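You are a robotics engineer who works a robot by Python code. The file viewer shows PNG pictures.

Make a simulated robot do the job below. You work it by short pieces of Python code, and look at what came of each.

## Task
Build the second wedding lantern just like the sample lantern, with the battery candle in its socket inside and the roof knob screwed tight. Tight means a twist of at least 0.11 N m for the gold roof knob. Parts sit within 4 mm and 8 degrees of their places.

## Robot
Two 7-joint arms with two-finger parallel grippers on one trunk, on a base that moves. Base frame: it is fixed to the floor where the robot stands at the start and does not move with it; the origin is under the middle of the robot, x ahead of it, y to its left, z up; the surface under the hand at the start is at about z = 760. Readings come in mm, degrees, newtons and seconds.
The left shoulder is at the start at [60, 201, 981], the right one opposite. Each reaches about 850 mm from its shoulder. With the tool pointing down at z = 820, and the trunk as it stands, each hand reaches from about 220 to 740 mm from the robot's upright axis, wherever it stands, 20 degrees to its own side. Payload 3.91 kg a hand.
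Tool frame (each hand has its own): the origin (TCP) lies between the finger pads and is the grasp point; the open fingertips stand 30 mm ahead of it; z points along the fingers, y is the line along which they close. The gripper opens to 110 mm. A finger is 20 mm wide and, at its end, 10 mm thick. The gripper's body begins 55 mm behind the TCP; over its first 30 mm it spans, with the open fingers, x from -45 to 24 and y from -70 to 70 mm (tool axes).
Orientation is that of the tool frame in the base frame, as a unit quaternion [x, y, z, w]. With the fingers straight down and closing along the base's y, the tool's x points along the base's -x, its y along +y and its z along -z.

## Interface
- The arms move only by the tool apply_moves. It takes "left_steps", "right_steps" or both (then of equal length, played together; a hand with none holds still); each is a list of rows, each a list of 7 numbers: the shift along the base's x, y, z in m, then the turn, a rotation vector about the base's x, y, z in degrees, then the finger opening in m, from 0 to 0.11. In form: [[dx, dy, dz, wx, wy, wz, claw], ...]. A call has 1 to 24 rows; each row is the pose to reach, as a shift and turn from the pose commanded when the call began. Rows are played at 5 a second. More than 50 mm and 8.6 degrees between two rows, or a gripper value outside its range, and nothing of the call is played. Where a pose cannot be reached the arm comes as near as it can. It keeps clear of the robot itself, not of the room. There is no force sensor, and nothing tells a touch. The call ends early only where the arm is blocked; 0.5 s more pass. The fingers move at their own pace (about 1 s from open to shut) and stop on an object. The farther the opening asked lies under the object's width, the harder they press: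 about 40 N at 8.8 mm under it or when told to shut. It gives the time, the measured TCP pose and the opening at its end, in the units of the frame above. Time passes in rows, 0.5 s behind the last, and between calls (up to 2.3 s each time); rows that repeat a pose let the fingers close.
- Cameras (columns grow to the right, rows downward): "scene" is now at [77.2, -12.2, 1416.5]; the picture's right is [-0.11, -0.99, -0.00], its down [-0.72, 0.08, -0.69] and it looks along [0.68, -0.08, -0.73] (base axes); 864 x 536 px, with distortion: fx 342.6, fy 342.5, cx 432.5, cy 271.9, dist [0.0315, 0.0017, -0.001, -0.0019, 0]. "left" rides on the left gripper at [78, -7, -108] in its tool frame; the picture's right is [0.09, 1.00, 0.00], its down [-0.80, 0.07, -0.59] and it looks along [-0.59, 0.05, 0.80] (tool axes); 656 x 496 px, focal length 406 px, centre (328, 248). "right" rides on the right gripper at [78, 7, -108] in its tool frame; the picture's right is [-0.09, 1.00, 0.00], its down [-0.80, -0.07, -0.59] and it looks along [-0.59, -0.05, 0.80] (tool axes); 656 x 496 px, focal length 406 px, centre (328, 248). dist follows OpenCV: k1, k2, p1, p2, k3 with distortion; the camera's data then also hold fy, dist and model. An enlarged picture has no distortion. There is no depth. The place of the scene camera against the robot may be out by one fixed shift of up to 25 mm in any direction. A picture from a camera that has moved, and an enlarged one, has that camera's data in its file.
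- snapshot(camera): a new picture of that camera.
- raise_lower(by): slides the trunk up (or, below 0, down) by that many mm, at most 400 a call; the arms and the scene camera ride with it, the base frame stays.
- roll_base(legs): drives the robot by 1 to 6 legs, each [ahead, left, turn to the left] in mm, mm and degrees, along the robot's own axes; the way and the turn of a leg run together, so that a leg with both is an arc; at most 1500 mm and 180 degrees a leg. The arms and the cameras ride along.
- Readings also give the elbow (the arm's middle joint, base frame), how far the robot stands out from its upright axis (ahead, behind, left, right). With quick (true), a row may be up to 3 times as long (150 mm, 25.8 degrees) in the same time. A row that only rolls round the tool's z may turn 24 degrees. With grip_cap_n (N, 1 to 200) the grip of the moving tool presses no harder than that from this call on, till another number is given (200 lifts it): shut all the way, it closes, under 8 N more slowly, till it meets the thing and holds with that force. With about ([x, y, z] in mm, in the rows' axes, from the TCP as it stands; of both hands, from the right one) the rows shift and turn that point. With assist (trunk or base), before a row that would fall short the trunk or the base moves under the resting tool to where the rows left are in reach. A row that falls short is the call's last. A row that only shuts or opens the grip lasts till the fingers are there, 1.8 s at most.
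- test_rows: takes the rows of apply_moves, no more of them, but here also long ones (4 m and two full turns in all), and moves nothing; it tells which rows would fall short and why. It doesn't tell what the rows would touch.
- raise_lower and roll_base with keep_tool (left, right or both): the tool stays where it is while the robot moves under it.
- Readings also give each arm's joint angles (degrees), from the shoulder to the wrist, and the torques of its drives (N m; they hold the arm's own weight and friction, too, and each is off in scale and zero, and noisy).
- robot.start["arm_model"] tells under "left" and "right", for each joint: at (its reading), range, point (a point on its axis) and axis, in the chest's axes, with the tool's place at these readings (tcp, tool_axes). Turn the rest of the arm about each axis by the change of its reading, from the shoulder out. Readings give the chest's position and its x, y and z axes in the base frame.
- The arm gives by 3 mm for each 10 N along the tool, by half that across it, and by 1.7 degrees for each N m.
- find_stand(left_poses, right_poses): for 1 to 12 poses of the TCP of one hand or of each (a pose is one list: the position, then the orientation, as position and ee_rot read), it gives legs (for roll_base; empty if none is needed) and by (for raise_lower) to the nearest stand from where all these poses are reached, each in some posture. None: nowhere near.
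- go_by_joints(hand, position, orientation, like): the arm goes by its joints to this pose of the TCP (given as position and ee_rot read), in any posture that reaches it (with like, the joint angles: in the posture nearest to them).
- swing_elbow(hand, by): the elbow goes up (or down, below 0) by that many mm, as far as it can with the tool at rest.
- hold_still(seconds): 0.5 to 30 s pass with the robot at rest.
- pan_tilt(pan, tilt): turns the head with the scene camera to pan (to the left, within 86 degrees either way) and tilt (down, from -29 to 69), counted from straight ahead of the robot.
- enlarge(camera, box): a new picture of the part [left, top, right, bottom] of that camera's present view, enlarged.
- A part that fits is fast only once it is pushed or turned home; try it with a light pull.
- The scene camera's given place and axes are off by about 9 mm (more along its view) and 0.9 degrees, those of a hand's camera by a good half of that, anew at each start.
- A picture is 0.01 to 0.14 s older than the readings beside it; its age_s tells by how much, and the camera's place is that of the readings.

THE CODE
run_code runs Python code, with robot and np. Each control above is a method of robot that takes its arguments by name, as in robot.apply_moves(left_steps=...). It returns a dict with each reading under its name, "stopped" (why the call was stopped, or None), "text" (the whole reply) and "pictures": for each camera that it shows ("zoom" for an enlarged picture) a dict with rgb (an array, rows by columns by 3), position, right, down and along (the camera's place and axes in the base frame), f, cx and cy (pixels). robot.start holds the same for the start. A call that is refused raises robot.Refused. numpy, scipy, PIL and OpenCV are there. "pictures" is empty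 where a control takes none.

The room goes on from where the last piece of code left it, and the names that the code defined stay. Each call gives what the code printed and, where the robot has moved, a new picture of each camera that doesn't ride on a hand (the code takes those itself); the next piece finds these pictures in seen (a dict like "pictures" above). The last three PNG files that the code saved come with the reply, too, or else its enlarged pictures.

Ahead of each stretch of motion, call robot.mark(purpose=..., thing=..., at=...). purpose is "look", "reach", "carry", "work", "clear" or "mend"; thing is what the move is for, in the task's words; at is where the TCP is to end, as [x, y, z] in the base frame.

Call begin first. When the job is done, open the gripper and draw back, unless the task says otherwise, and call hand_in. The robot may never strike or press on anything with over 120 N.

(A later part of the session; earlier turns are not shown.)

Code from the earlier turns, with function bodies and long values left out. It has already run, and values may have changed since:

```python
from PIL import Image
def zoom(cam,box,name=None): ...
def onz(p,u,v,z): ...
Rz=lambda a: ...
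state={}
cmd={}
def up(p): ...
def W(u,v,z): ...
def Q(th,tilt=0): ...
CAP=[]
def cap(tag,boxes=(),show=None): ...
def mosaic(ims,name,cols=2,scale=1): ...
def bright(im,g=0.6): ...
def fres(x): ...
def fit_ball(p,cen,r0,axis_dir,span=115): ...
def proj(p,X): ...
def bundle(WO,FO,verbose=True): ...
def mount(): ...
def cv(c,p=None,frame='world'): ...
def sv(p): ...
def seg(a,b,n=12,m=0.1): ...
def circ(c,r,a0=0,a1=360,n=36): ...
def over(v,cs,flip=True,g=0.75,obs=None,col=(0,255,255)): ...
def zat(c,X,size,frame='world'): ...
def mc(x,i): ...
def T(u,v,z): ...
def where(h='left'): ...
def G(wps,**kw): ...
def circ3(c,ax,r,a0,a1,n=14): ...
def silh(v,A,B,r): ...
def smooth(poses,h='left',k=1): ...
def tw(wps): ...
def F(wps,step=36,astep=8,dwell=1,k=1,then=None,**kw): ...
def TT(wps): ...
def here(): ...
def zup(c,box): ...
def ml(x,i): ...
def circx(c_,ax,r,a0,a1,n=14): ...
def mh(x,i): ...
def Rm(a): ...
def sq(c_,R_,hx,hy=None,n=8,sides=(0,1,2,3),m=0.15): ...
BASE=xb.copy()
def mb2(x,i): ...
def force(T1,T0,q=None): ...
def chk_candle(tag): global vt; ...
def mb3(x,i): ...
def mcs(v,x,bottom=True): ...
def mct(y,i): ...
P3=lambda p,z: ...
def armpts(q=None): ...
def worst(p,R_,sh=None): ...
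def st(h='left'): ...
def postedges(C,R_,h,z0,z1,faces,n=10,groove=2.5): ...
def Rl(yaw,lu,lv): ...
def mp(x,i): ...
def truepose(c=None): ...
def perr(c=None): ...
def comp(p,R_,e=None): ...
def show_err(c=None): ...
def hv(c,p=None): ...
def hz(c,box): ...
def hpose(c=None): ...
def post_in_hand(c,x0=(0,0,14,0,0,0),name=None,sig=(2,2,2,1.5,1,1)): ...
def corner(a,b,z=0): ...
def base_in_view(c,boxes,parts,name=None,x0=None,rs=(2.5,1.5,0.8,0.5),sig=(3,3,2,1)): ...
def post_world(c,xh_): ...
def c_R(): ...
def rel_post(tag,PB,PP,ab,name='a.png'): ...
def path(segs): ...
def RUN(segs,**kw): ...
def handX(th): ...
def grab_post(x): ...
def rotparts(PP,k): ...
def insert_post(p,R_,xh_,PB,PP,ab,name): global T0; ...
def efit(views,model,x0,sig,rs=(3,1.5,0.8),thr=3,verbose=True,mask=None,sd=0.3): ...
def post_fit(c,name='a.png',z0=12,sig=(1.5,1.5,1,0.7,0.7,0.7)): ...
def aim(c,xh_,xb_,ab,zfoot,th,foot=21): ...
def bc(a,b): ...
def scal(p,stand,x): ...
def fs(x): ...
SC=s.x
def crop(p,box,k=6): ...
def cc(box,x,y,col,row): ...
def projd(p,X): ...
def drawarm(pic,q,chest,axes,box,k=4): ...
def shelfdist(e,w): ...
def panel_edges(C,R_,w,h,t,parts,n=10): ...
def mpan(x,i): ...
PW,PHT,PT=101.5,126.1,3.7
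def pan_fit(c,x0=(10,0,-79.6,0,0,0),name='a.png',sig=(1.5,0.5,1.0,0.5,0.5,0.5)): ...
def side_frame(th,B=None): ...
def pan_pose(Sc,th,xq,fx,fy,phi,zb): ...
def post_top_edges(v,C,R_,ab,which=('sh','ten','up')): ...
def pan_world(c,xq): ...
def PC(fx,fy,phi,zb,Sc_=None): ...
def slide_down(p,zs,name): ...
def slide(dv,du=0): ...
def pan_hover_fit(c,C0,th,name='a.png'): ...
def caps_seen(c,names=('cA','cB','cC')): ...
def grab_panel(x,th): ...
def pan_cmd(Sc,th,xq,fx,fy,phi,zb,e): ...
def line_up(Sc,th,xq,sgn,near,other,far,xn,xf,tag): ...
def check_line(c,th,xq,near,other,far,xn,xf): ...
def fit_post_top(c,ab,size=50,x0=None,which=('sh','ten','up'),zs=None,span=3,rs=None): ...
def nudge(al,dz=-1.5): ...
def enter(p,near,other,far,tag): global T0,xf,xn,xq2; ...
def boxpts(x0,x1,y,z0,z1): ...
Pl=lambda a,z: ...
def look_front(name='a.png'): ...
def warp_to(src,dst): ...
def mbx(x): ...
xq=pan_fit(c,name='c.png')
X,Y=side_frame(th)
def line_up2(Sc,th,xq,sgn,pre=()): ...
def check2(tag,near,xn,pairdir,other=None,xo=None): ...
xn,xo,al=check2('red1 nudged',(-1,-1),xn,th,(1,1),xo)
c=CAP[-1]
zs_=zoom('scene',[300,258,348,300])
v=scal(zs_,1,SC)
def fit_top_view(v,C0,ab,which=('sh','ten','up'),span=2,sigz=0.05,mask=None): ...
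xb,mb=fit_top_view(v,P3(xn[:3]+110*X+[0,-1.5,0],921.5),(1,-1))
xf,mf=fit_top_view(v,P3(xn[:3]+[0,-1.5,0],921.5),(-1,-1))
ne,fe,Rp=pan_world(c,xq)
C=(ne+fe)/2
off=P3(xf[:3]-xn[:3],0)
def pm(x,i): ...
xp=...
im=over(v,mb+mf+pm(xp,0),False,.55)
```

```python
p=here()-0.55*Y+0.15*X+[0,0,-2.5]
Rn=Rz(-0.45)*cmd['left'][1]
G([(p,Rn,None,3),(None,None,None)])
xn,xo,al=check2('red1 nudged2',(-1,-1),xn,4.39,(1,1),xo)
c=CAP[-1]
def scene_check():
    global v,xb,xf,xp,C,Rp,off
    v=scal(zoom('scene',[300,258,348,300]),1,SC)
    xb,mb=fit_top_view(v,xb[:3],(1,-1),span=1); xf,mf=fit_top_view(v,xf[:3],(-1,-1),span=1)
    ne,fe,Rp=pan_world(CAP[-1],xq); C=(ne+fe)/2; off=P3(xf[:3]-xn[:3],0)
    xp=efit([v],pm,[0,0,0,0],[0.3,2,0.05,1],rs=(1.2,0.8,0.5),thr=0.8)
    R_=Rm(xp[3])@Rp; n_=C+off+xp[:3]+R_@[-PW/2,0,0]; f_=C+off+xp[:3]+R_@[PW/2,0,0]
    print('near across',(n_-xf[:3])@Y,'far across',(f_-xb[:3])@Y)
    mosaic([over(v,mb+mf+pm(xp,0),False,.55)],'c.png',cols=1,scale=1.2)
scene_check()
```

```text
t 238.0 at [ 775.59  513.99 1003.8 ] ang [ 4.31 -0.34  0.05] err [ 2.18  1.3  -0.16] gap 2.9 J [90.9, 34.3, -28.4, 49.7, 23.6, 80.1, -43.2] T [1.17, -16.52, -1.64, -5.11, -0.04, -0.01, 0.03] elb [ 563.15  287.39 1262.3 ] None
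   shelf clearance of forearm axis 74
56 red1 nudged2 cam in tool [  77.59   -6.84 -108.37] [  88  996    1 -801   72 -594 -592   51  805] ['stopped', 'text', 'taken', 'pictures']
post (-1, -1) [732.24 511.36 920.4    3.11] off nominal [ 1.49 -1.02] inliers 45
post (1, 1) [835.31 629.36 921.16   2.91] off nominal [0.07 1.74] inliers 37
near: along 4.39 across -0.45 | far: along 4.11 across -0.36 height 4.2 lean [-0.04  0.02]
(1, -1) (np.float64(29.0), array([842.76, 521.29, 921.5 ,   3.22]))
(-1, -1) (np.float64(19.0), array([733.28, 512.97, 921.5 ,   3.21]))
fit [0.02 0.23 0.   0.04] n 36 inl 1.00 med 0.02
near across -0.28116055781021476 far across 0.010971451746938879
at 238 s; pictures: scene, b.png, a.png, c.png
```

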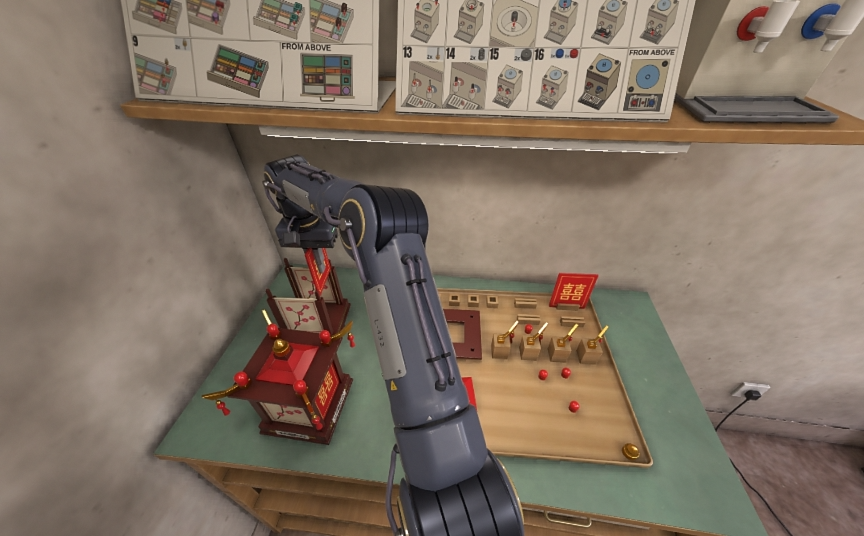

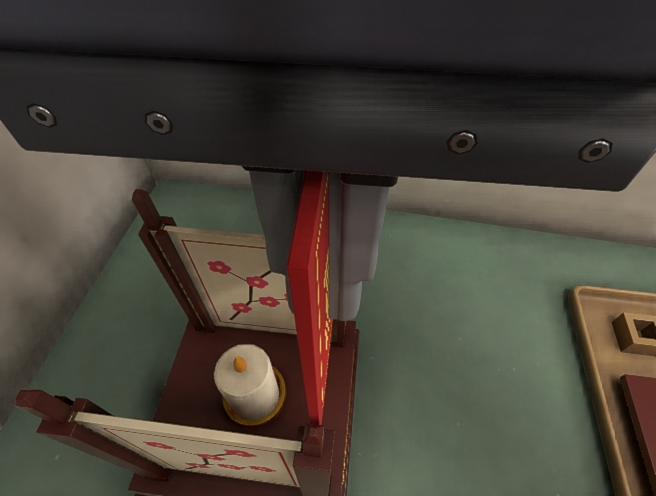

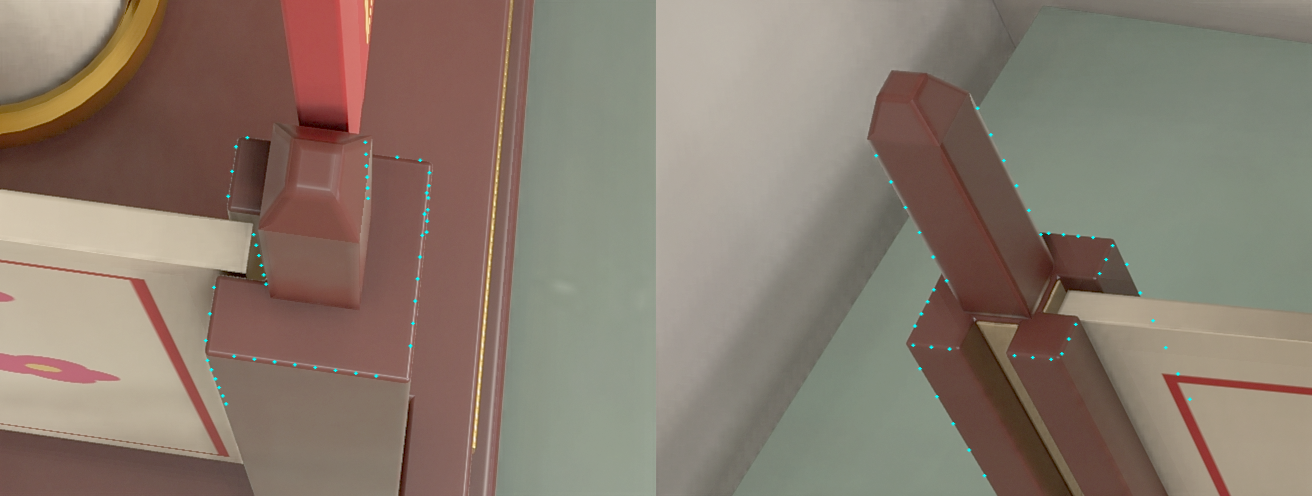

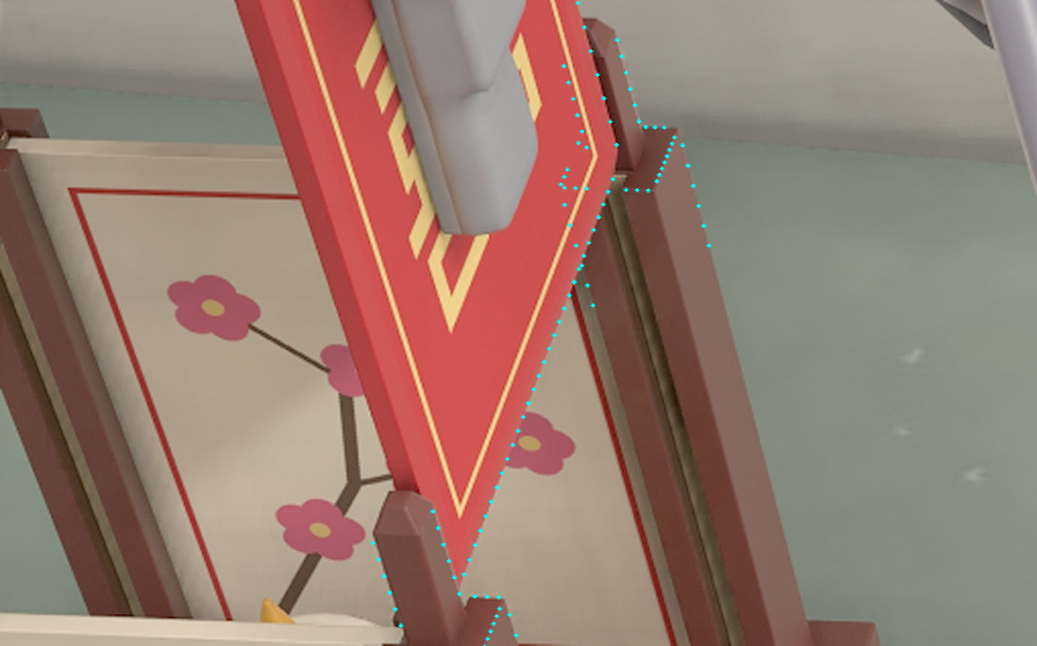

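```python
T0=np.array(state['left_joint torques'])
p=here()+0.2*Y
G([(P3(p,here()[2]-13),None,None,2.2)])
print(force(state['left_joint torques'],T0))
xn,xo,al=check2('red1 entered',(-1,-1),xn,4.39,(1,1),xo)
v=scal(zoom('scene',[300,258,348,300]),1,SC)
xb,mb=fit_top_view(v,xb[:3],(1,-1),span=1); xf,mf=fit_top_view(v,xf[:3],(-1,-1),span=1)
mosaic([over(v,mb+mf,False,.55)],'c.png',cols=1,scale=1.2)
```

```text
t 239.6 at [773.79 512.83 991.  ] ang [ 4.31 -0.34  0.05] err [ 0.39 -0.05  0.04] gap 2.9 J [90.7, 34.8, -28.2, 51.2, 23.7, 78.1, -43.5] T [0.27, -16.1, -1.91, -4.76, 0.01, 0.01, 0.1] elb [ 567.06  284.32 1257.9 ] None
   shelf clearance of forearm axis 85
[ 0.   -0.89 -0.66]
57 red1 entered cam in tool [  78.15   -6.07 -107.97] [  87  996   -1 -800   69 -596 -594   53  803] ['stopped', 'text', 'taken', 'pictures']
post (-1, -1) [730.68 511.   920.15   3.16] off nominal [-0.07 -1.38] inliers 43
post (1, 1) [834.51 630.85 920.5    2.92] off nominal [-0.74  3.23] inliers 39
near: along 4.01 across -0.66 | far: along 4.49 across -0.64 height -8.5 lean [-0.12 -0.06]
(1, -1) (np.float64(27.0), array([842.81, 520.59, 921.5 ,   3.21]))
(-1, -1) (np.float64(19.0), array([733.7 , 512.9 , 921.5 ,   3.22]))
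at 240 s; pictures: scene, b.png, a.png, c.png
```

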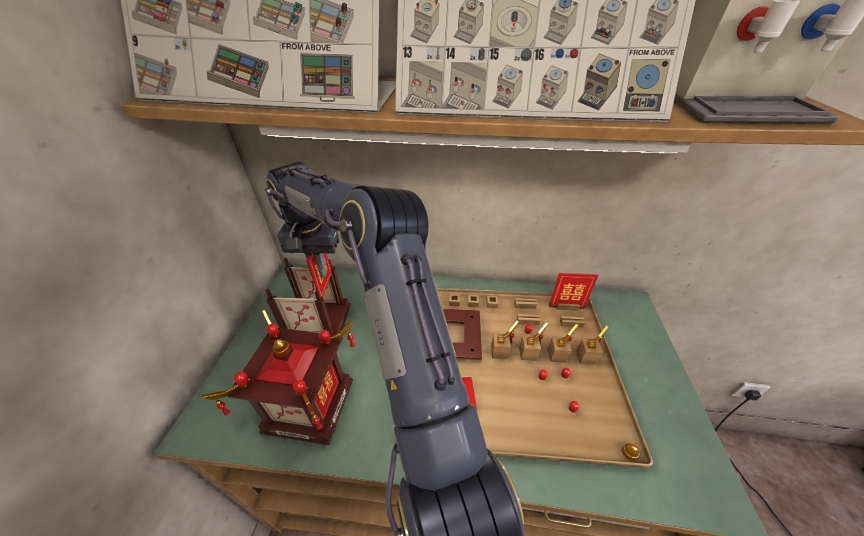

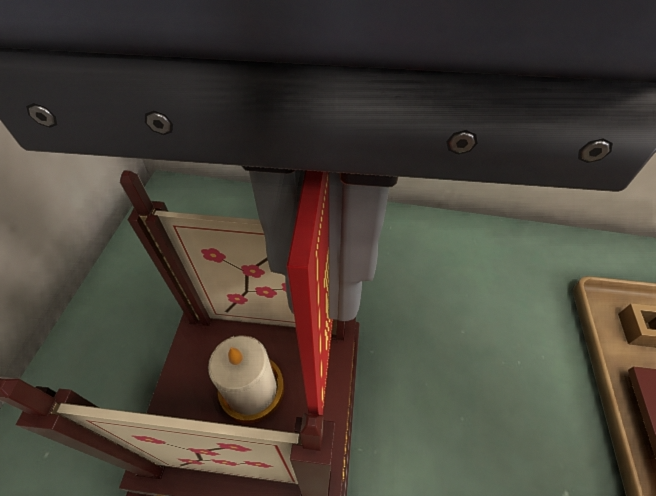

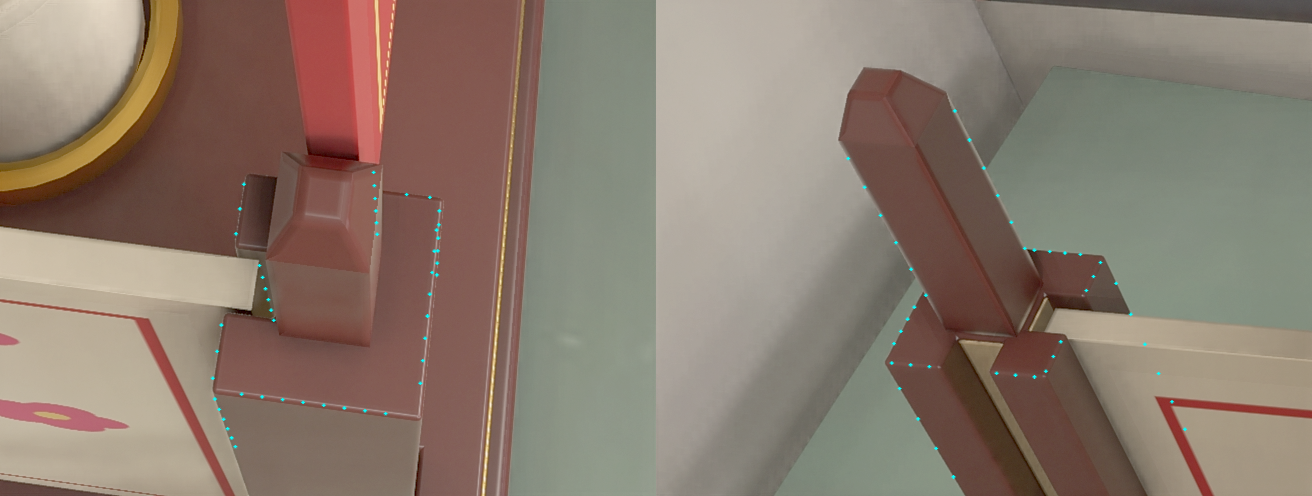

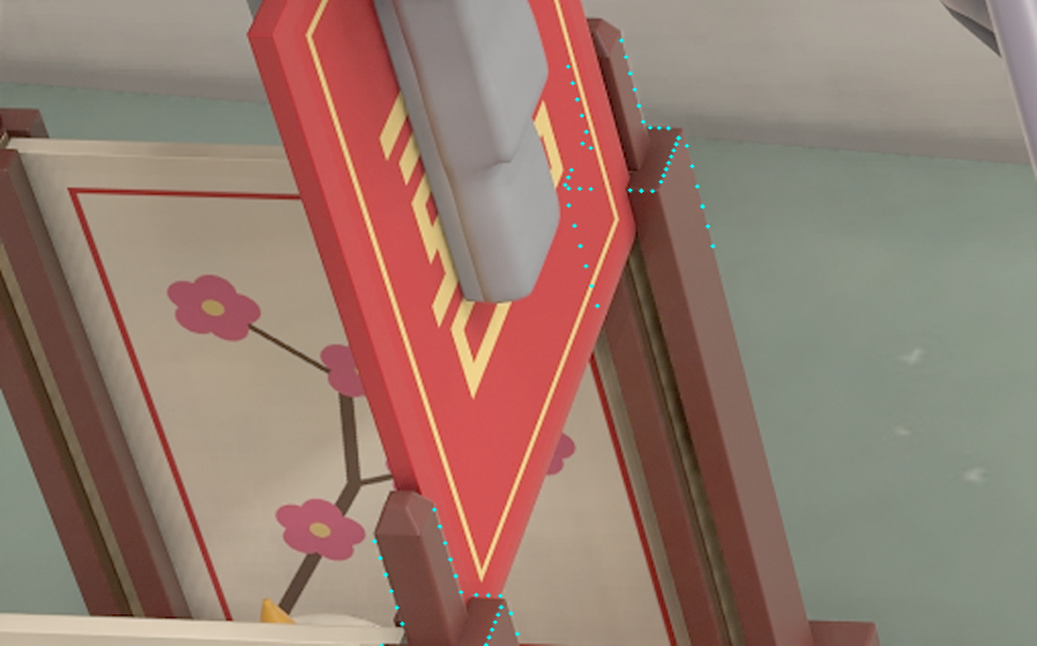

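```python
p0=here(); pe=np.array([773.0,513.9,872.3])
robot.mark(purpose='carry',thing='red panel down its grooves',at=list(W(*pe)))
G([(P3(p0,p0[2]-5),None,None,5),(P3(pe,894.3),Q(3.5),None,9),(P3(pe,884.3),None,None,5)])
f=force(state['left_joint torques'],T0); print('push',f)
v=scal(zoom('scene',[285,258,348,330]),1,SC)
Image.fromarray(bright(v['rgb'],.55)).save('c.png')
c=cap('red1 low',show='b.png')
```

```text
t 242.8 at [773.82 517.05 884.9 ] ang [ 3.74 -0.23  0.04] err [0.82 3.15 0.6 ] gap 2.9 J [90.2, 42.9, -27.9, 56.5, 27.4, 65.8, -46.7] T [0.86, -16.96, -2.13, -4.1, -0.05, 0.11, 0.04] elb [ 590.31  297.28 1216.6 ] None
   shelf clearance of forearm axis 162
push [-2.4  -1.79  1.49]
58 red1 low cam in tool [  78.16   -9.25 -107.32] [  91  996    0 -800   73 -595 -593   54  803] ['stopped', 'text', 'taken', 'pictures']
at 243 s; pictures: scene, c.png, b.png
```

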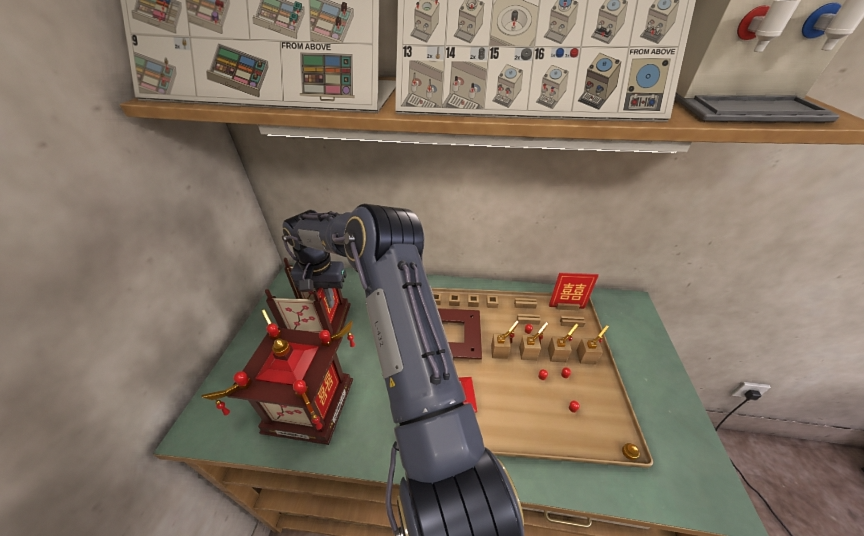

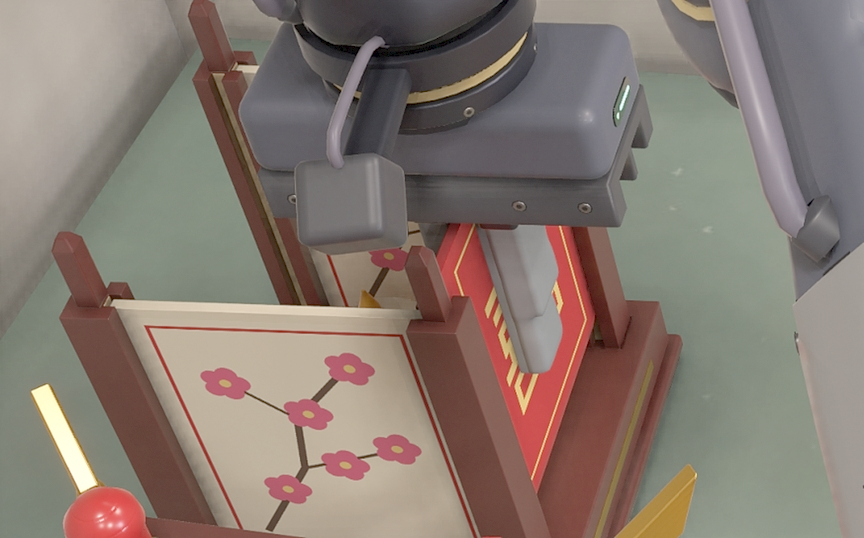

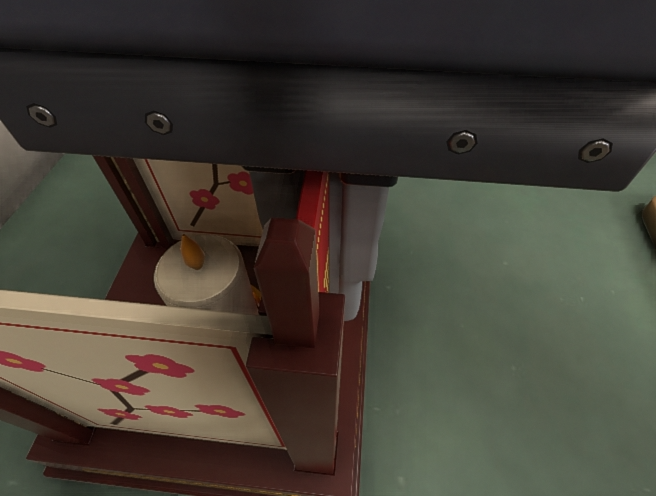

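```python
G([(P3(pe,867.3),None,None,4.3),(None,None,None)])
print('push',force(state['left_joint torques'],T0))
v=scal(zoom('scene',[285,258,348,330]),1,SC)
Image.fromarray(bright(v['rgb'],.55)).save('c.png')
c=cap('red1 seated',show='b.png'); print(truepose(c)[0])
```

```text
t 243.8 at [772.93 516.59 872.5 ] ang [ 3.85 -0.1   0.13] err [-0.07  2.69  5.2 ] gap 2.9 J [90.3, 44.4, -27.6, 56.0, 27.6, 65.0, -46.5] T [0.73, -11.72, -1.41, -2.59, -0.13, -0.04, 0.13] elb [ 592.23  298.16 1207.4 ] None
   shelf clearance of forearm axis 169
push [-0.91 -0.1  -8.24]
59 red1 seated cam in tool [  76.28   -7.07 -109.04] [  88  996    0 -801   71 -595 -593   52  804] ['stopped', 'text', 'taken', 'pictures']
[773.56 516.59 872.9 ]
at 244 s; pictures: scene, c.png, b.png
```

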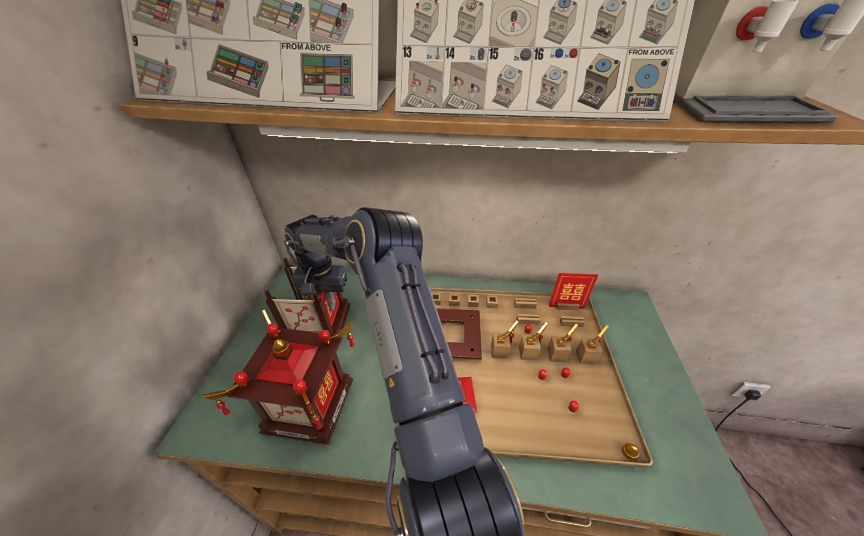

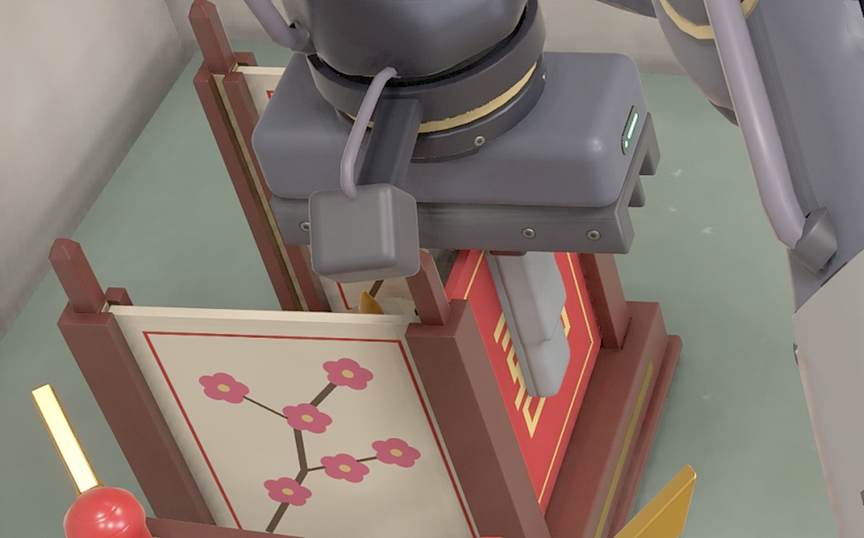

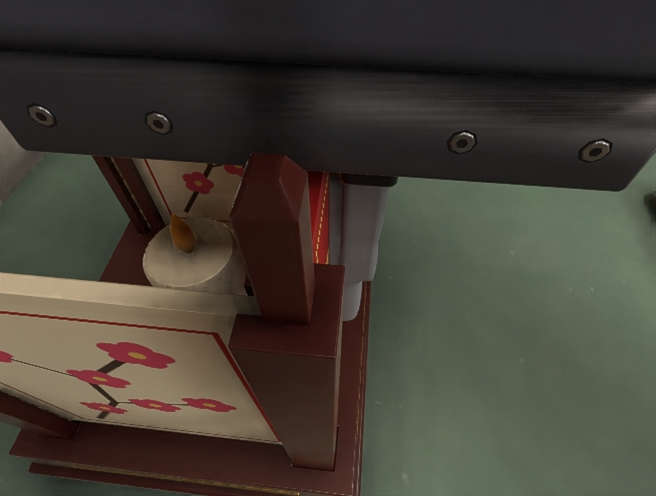

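```python
pr=np.array([773.0,514.6,871.5])
robot.mark(purpose='clear',thing='red panel',at=list(W(pr[0],pr[1],985)))
G([(pr,None,None),(None,None,22),(None,None,None),(P3(pr,900),None,None,12),(P3(pr,985),None,None,24),(None,None,None)])
c=cap('after red1',show='b.png')
ims=[]
XT={}
for ab,x0 in(((-1,-1),(731,511,921)),((1,1),(834,630,921)),((-1,1),(724.5,623,921))):
    XT[ab],im=fit_post_top(c,ab,x0=x0,span=2); ims.append(im)
mosaic(ims,'a.png',cols=3,scale=0.7)
v=scal(zoom('scene',[250,250,350,325]),1,SC)
Image.fromarray(bright(v['rgb'],.55)).save('c.png')
```

```text
t 246.8 at [775.75 515.45 984.2 ] ang [ 3.85 -0.1   0.13] err [ 2.75  0.85 -0.8 ] gap 21.9 J [90.6, 35.6, -29.1, 50.7, 24.4, 78.3, -44.3] T [0.99, -16.04, -1.89, -5.07, 0.0, 0.12, 0.13] elb [ 568.31  289.02 1252.6 ] None
   shelf clearance of forearm axis 89
60 after red1 cam in tool [  78.68   -6.47 -109.85] [  88  996    0 -801   71 -594 -592   53  804] ['stopped', 'text', 'taken', 'pictures']
post (-1, -1) [728.46 512.31 920.67   2.82] off nominal [-2.29 -0.07] inliers 48
post (1, 1) [836.7  630.87 919.81   3.19] off nominal [1.45 3.25] inliers 42
post (-1, 1) [722.45 622.69 921.75   3.16] off nominal [-2.93  0.44] inliers 34
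at 247 s; pictures: scene, b.png, a.png, c.png
```

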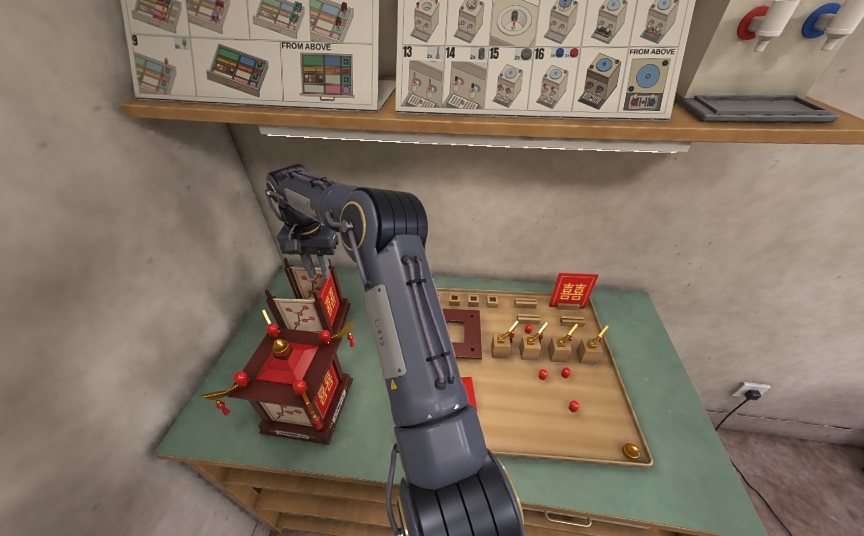

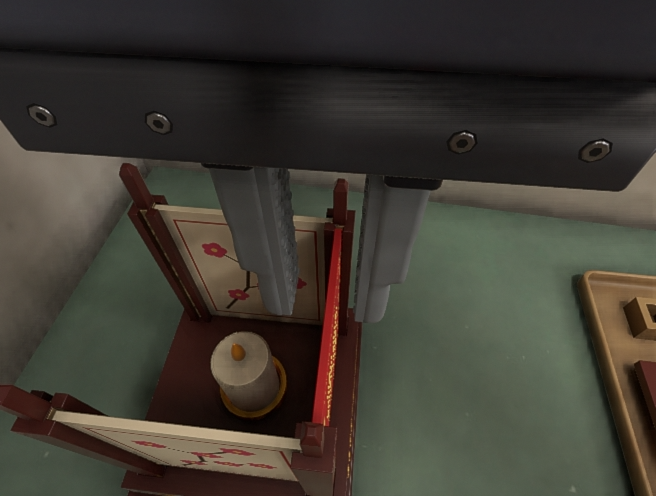

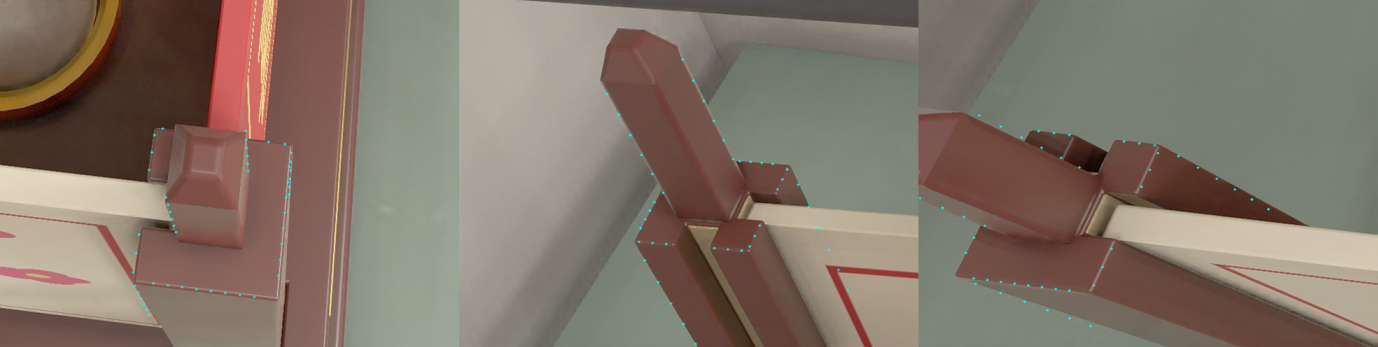

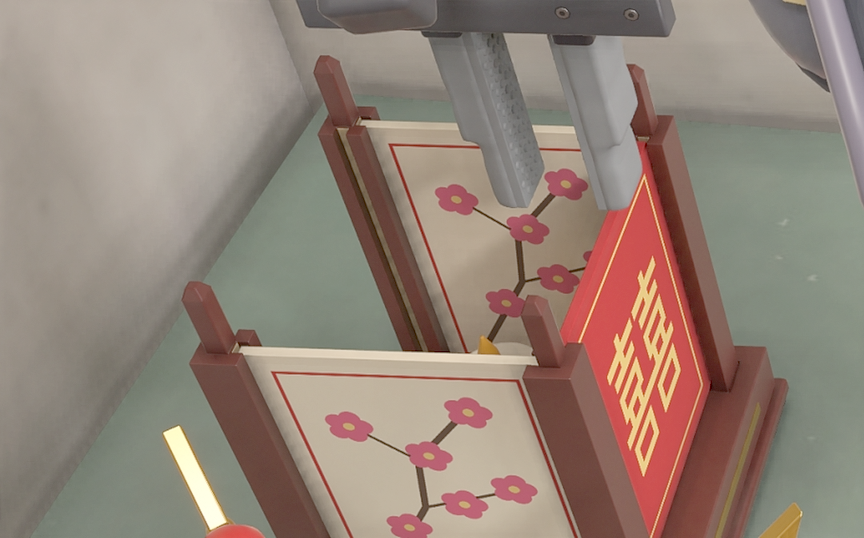

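```python
def scene_tops(x0s,name='a.png',z=921.5,span=2):
    out={};ims=[]
    v0=scal(zoom('scene',[250,250,350,325]),1,SC)
    for ab,x0 in x0s.items():
        full=scal(seen['scene'],1,SC); q=proj(full,P3(x0,z))[0]
        v=scal(zoom('scene',[int(q[0]-26),int(q[1]-16),int(q[0]+27),int(q[1]+17)]),1,SC)
        x,m_=fit_top_view(v,P3(x0,z),ab,span=span); out[ab]=x; ims.append(over(v,m_,False,.55))
    mosaic(ims,name,cols=2,scale=0.8); return out
ST=scene_tops({(1,1):(838,632),(1,-1):(842,521),(-1,1):(725,625),(-1,-1):(731,514)})
for a,b in(((-1,1),(1,1)),((-1,-1),(1,-1)),((-1,-1),(-1,1)),((1,-1),(1,1))):
    d=(ST[b]-ST[a])[:2]; print(a,b,np.linalg.norm(d),np.degrees(np.arctan2(d[1],d[0])))
```

```text
(1, 1) (np.float64(37.0), array([836.01, 631.48, 921.5 ,   3.28]))
(1, -1) (np.float64(32.0), array([842.59, 521.51, 921.5 ,   3.17]))
(-1, 1) (np.float64(34.0), array([723.37, 625.3 , 921.5 ,   3.22]))
(-1, -1) (np.float64(33.0), array([728.86, 514.59, 921.5 ,   3.23]))
(-1, 1) (1, 1) 112.81180535727013 3.1415827505758553
(-1, -1) (1, -1) 113.93880543202783 3.4810081850606074
(-1, -1) (-1, 1) 110.84586661907481 92.83724436736978
(1, -1) (1, 1) 110.17062791861336 93.42045402021331
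at 247 s; pictures: a.png
```

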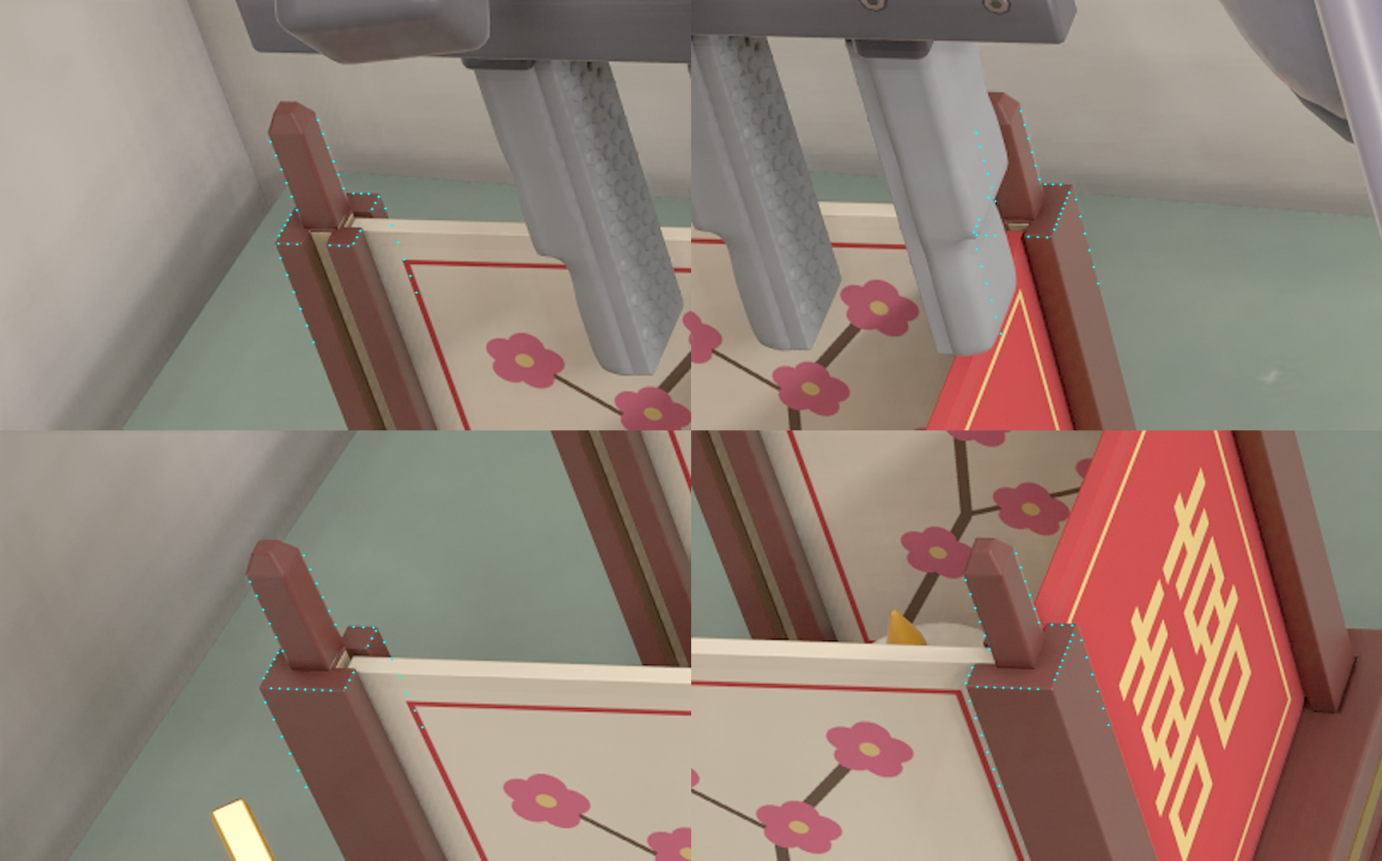

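```python
print(worst((916,-114,845),Q(-87.5),np.array([317.5,70,1064])),worst((916,-112,935),Q(-87.5),np.array([317.5,70,1064])))
robot.mark(purpose='reach',thing='second red panel',at=list(W(916,-112,935)))
F([((778,450,985),Q(-5),24),((785,280,950),Q(-60),30)],step=36,astep=8)
c=cap('frame look',show='b.png')
for b in([0,330,220,496],[436,330,656,496],[0,170,220,336],[436,170,656,336]): c['z'].append(zoom('left',b))
```

```text
(626, 178) (630, 122)
t 249.4 at [788.58 280.62 950.5 ] ang [-60.17   0.16   0.01] err [3.58 0.62 0.5 ] gap 29.9 J [63.9, 21.6, -18.0, 81.3, 3.4, 58.3, -75.9] T [-1.91, -13.54, -0.33, -4.56, -0.07, 0.03, 0.15] elb [ 530.67  210.53 1319.4 ] None
   shelf clearance of forearm axis 102
61 frame look cam in tool [  77.21   -6.81 -108.48] [  90  996   -1 -800   72 -596 -594   54  803] ['stopped', 'text', 'taken', 'pictures']
at 249 s; pictures: scene, b.png
```

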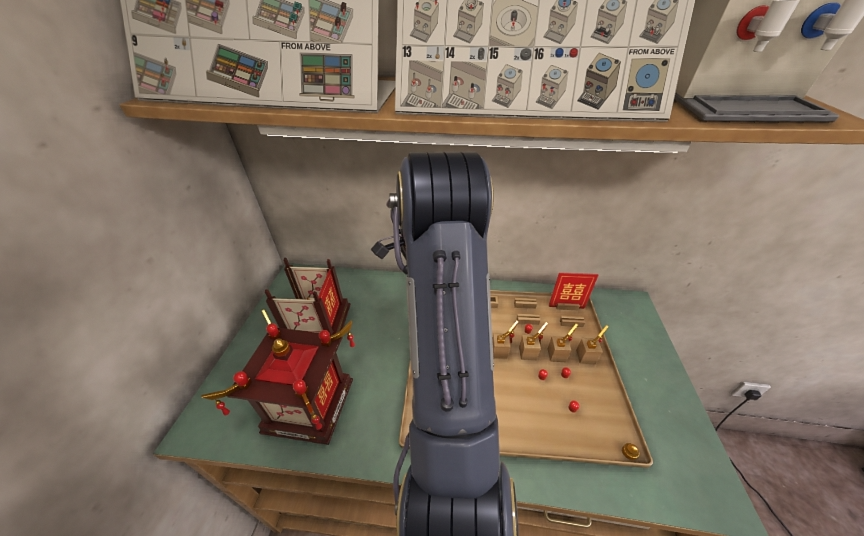

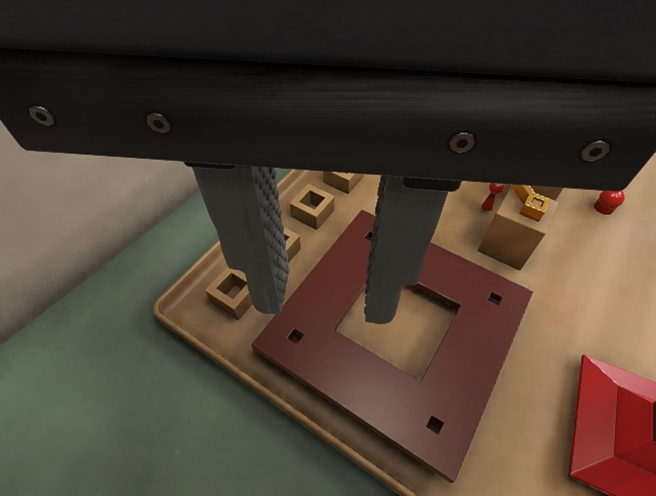

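```python
c61=c
v=up(cv(c))
ZF=781.7
pts={'BL':(253,346),'FL':(454,481),'FR':(532,292),'BR':(362,211),'hBL':(296,336),'hFL':(436,424),'hFR':(495,298),'oBL':(336,330),'oFL':(421,380),'oFR':(461,304)}
for k,q in pts.items(): print(k,onz(v,*q,ZF))
fz=[zup(c,b) for b in([240,290,400,411],[380,370,540,491],[410,240,570,361],[300,190,460,311])]
ez=zup(c,[465,170,575,253])
mosaic([bright(z['rgb'],.6) for z in fz]+[bright(ez['rgb'],.7)],'a.png',cols=3,scale=0.75)
```

```text
BL [852.92 280.72 781.7 ]
FL [700.13 274.41 781.7 ]
FR [706.36 121.41 781.7 ]
BR [858.97 127.83 781.7 ]
hBL [832.7  256.85 781.7 ]
hFL [723.12 251.99 781.7 ]
hFR [727.66 143.16 781.7 ]
oBL [811.83 236.13 781.7 ]
oFL [744.1  232.56 781.7 ]
oFR [746.69 163.18 781.7 ]
at 249 s; pictures: a.png
```

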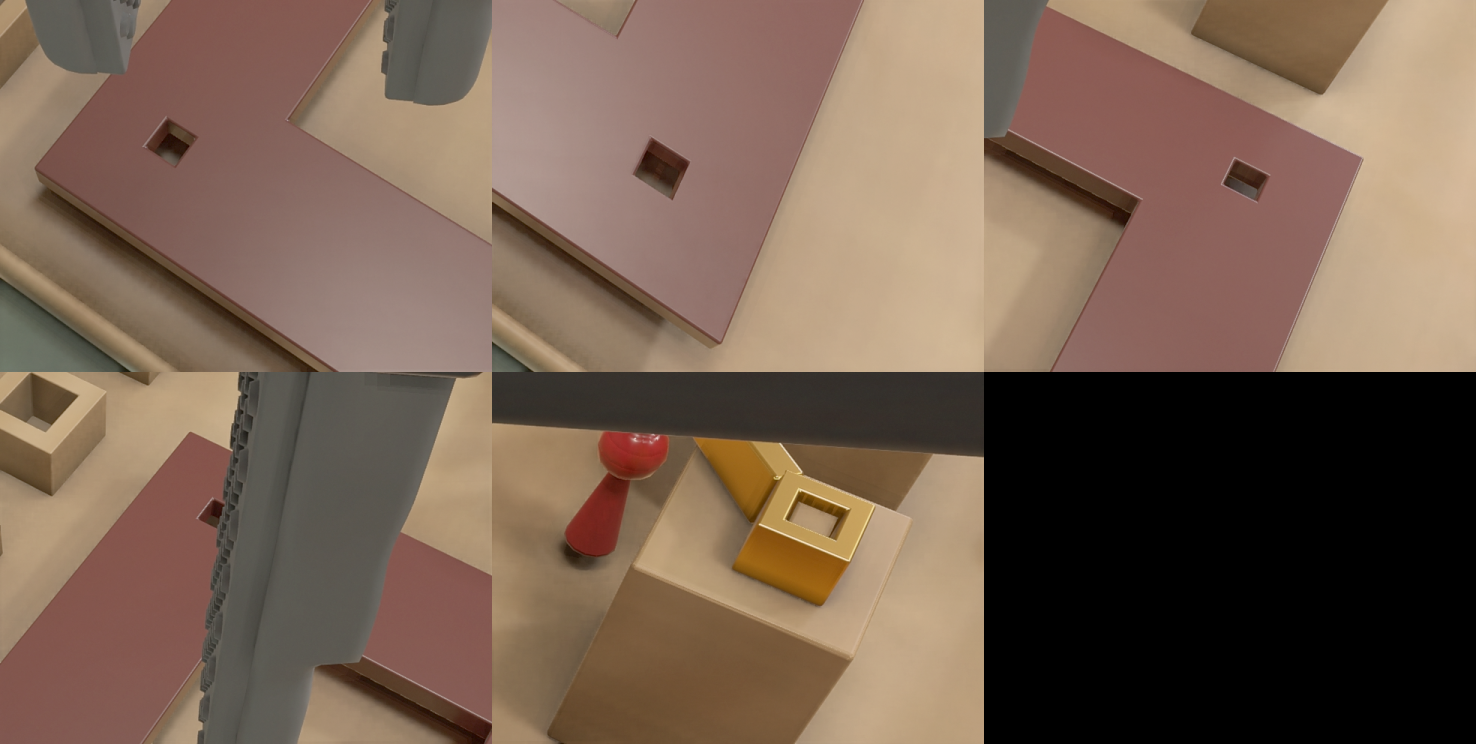

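```python
z1=zoom('scene',[195,305,365,410]); Image.fromarray(bright(z1['rgb'],.6)).save('a.png')
z2=zup(c,[395,265,505,348]); z3=zup(c,[240,305,350,388]); z4=zup(c,[385,400,495,483])
mosaic([bright(z['rgb'],.45) for z in (z2,z3,z4)],'b.png',cols=2,scale=1)
```

```text
at 249 s; pictures: a.png, b.png
```

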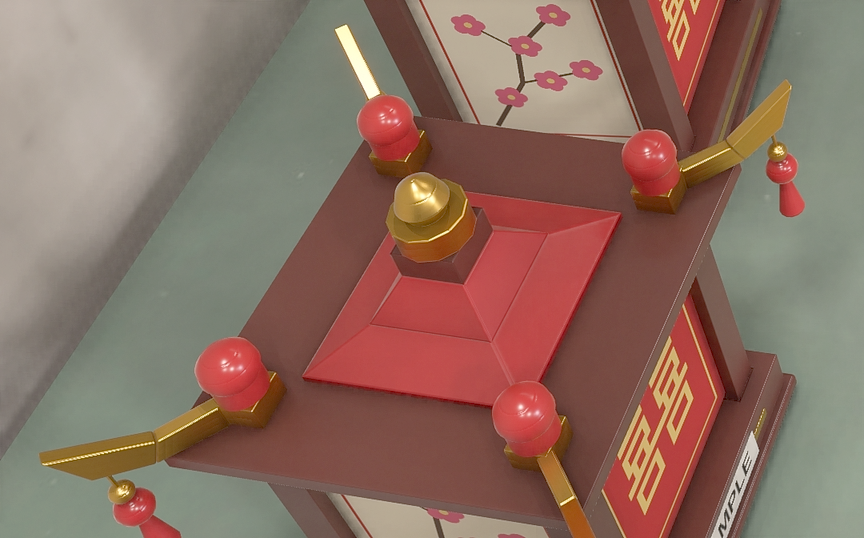

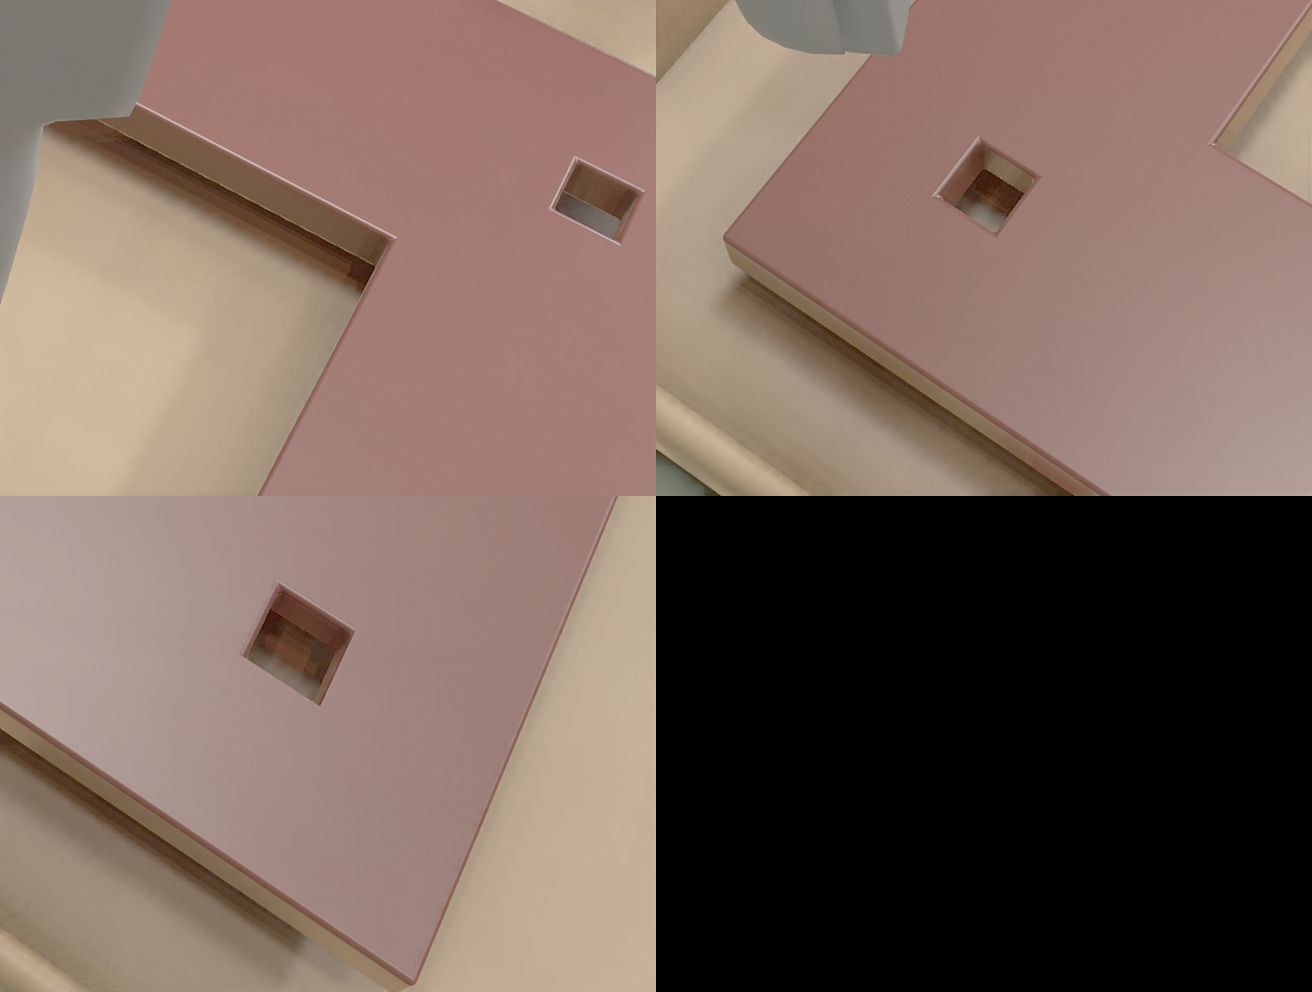

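```python
slide(-99)
print(worst((916,-114,845),Q(-87.5)),worst((916,-112,932),Q(-87.5)))
F([((880,-40,945),Q(-85),30),((916,-112,932),Q(-87.5),30)],step=34,astep=8)
c=cap('red2 hover',show='b.png')
x=pan_hover_fit(c,(916,-124,765.5),-87.5); print(perr())
```

```text
base [107.65  41.33   0.  ] -87.1 None shoulder [ 316.73   70.81 1062.47]
t 250.9 at [788.49 182.04 950.3 ] ang [-60.17   0.16   0.01] err [3.54 3.26 0.3 ] gap 29.9 J [63.9, 21.6, -18.1, 81.3, 3.5, 58.3, -75.9] T [-2.11, -13.12, -0.37, -4.71, -0.09, 0.06, 0.12] elb [ 529.96  108.36 1320.8 ] None
   shelf clearance of forearm axis 102
(627, 180) (631, 125)
t 254.1 at [ 919.52 -107.08  931.  ] ang [-87.01   0.29  -0.21] err [ 3.52  4.92 -1.  ] gap 29.9 J [42.8, 55.8, -10.3, 26.6, -5.0, 83.1, -69.5] T [-6.53, -18.23, 0.41, -5.21, 0.03, 0.0, 0.07] elb [ 623.68  -11.51 1175.4 ] None
   shelf clearance of forearm axis 126
62 red2 hover cam in tool [  78.13   -5.59 -109.08] [  88  996   -1 -800   70 -596 -594   53  803] ['stopped', 'text', 'taken', 'pictures']
panel [ 916.06 -124.04  764.53  -87.55    1.12] 59.0
(array([ 4.24,  5.22, -0.56]), Rotation.from_matrix(array([[ 1.  , -0.01,  0.  ],
                            [ 0.01,  1.  , -0.01],
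                            [-0.  ,  0.01,  1.  ]])))
at 254 s; pictures: scene, b.png, a.png
```

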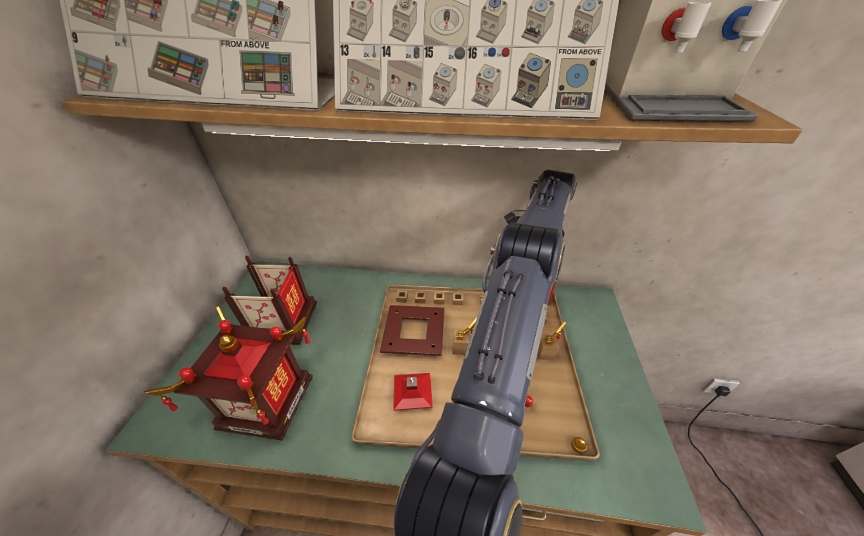

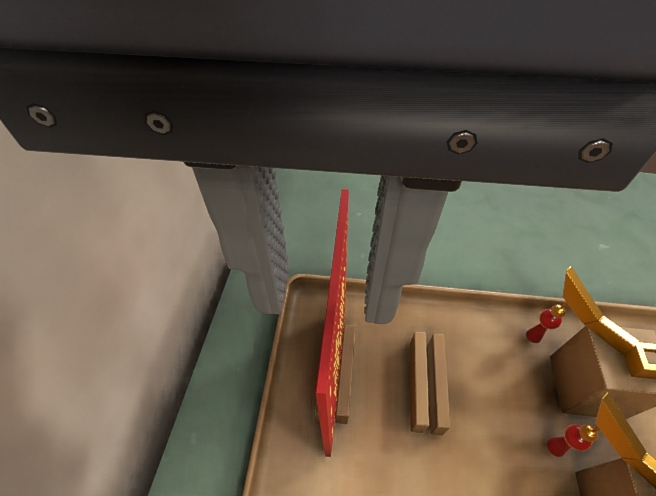

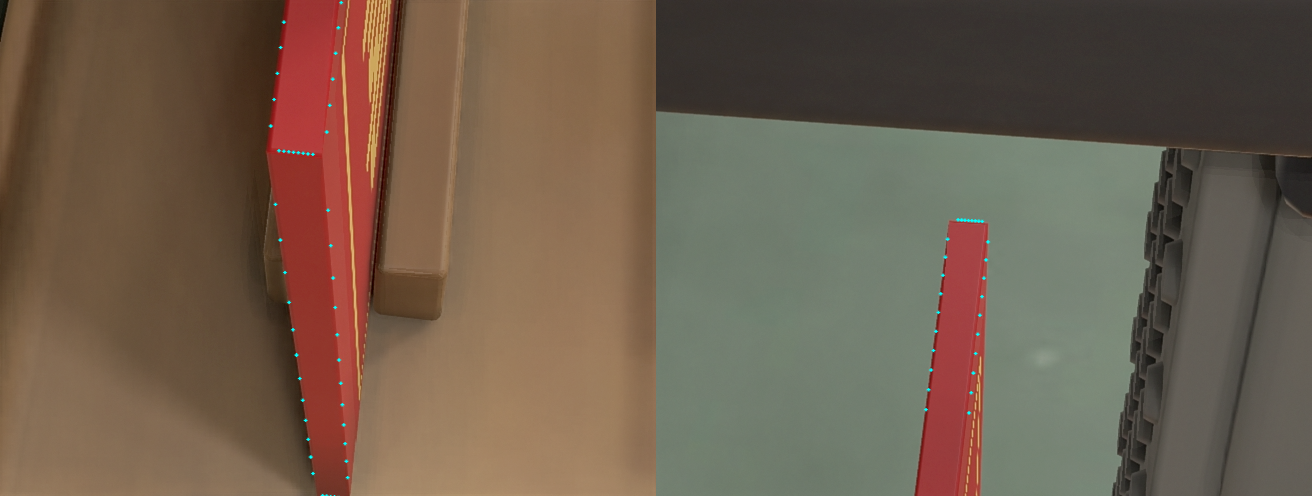

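```python
c62=c
e62=[zup(c,[500,250,656,368]),zup(c,[510,378,656,488])]
e=perr()[0]
x2=x.copy(); x2[:2]+=[0.6,0]-0.8*e[:2]
p=grab_panel(x2,-87.9)
c=cap('red2 gripped',show='b.png'); print(truepose(c)[0])
mosaic([bright(z['rgb'],.7) for z in e62],'a.png')
```

```text
t 257.3 at [ 916.55 -115.8   845.2 ] ang [-87.48   0.07  -0.09] err [3.66 2.42 0.7 ] gap 3.1 J [44.0, 62.0, -9.9, 30.2, -4.9, 73.4, -69.1] T [-6.44, -18.47, 0.23, -6.2, -0.16, -0.32, 0.04] elb [ 632.59  -17.64 1140.8 ] None
   shelf clearance of forearm axis 180
63 red2 gripped cam in tool [  78.32   -5.61 -109.3 ] [  89  996    0 -802   71 -594 -591   52  805] ['stopped', 'text', 'taken', 'pictures']
[ 917.22 -115.33  845.69]
at 257 s; pictures: scene, b.png, a.png
```

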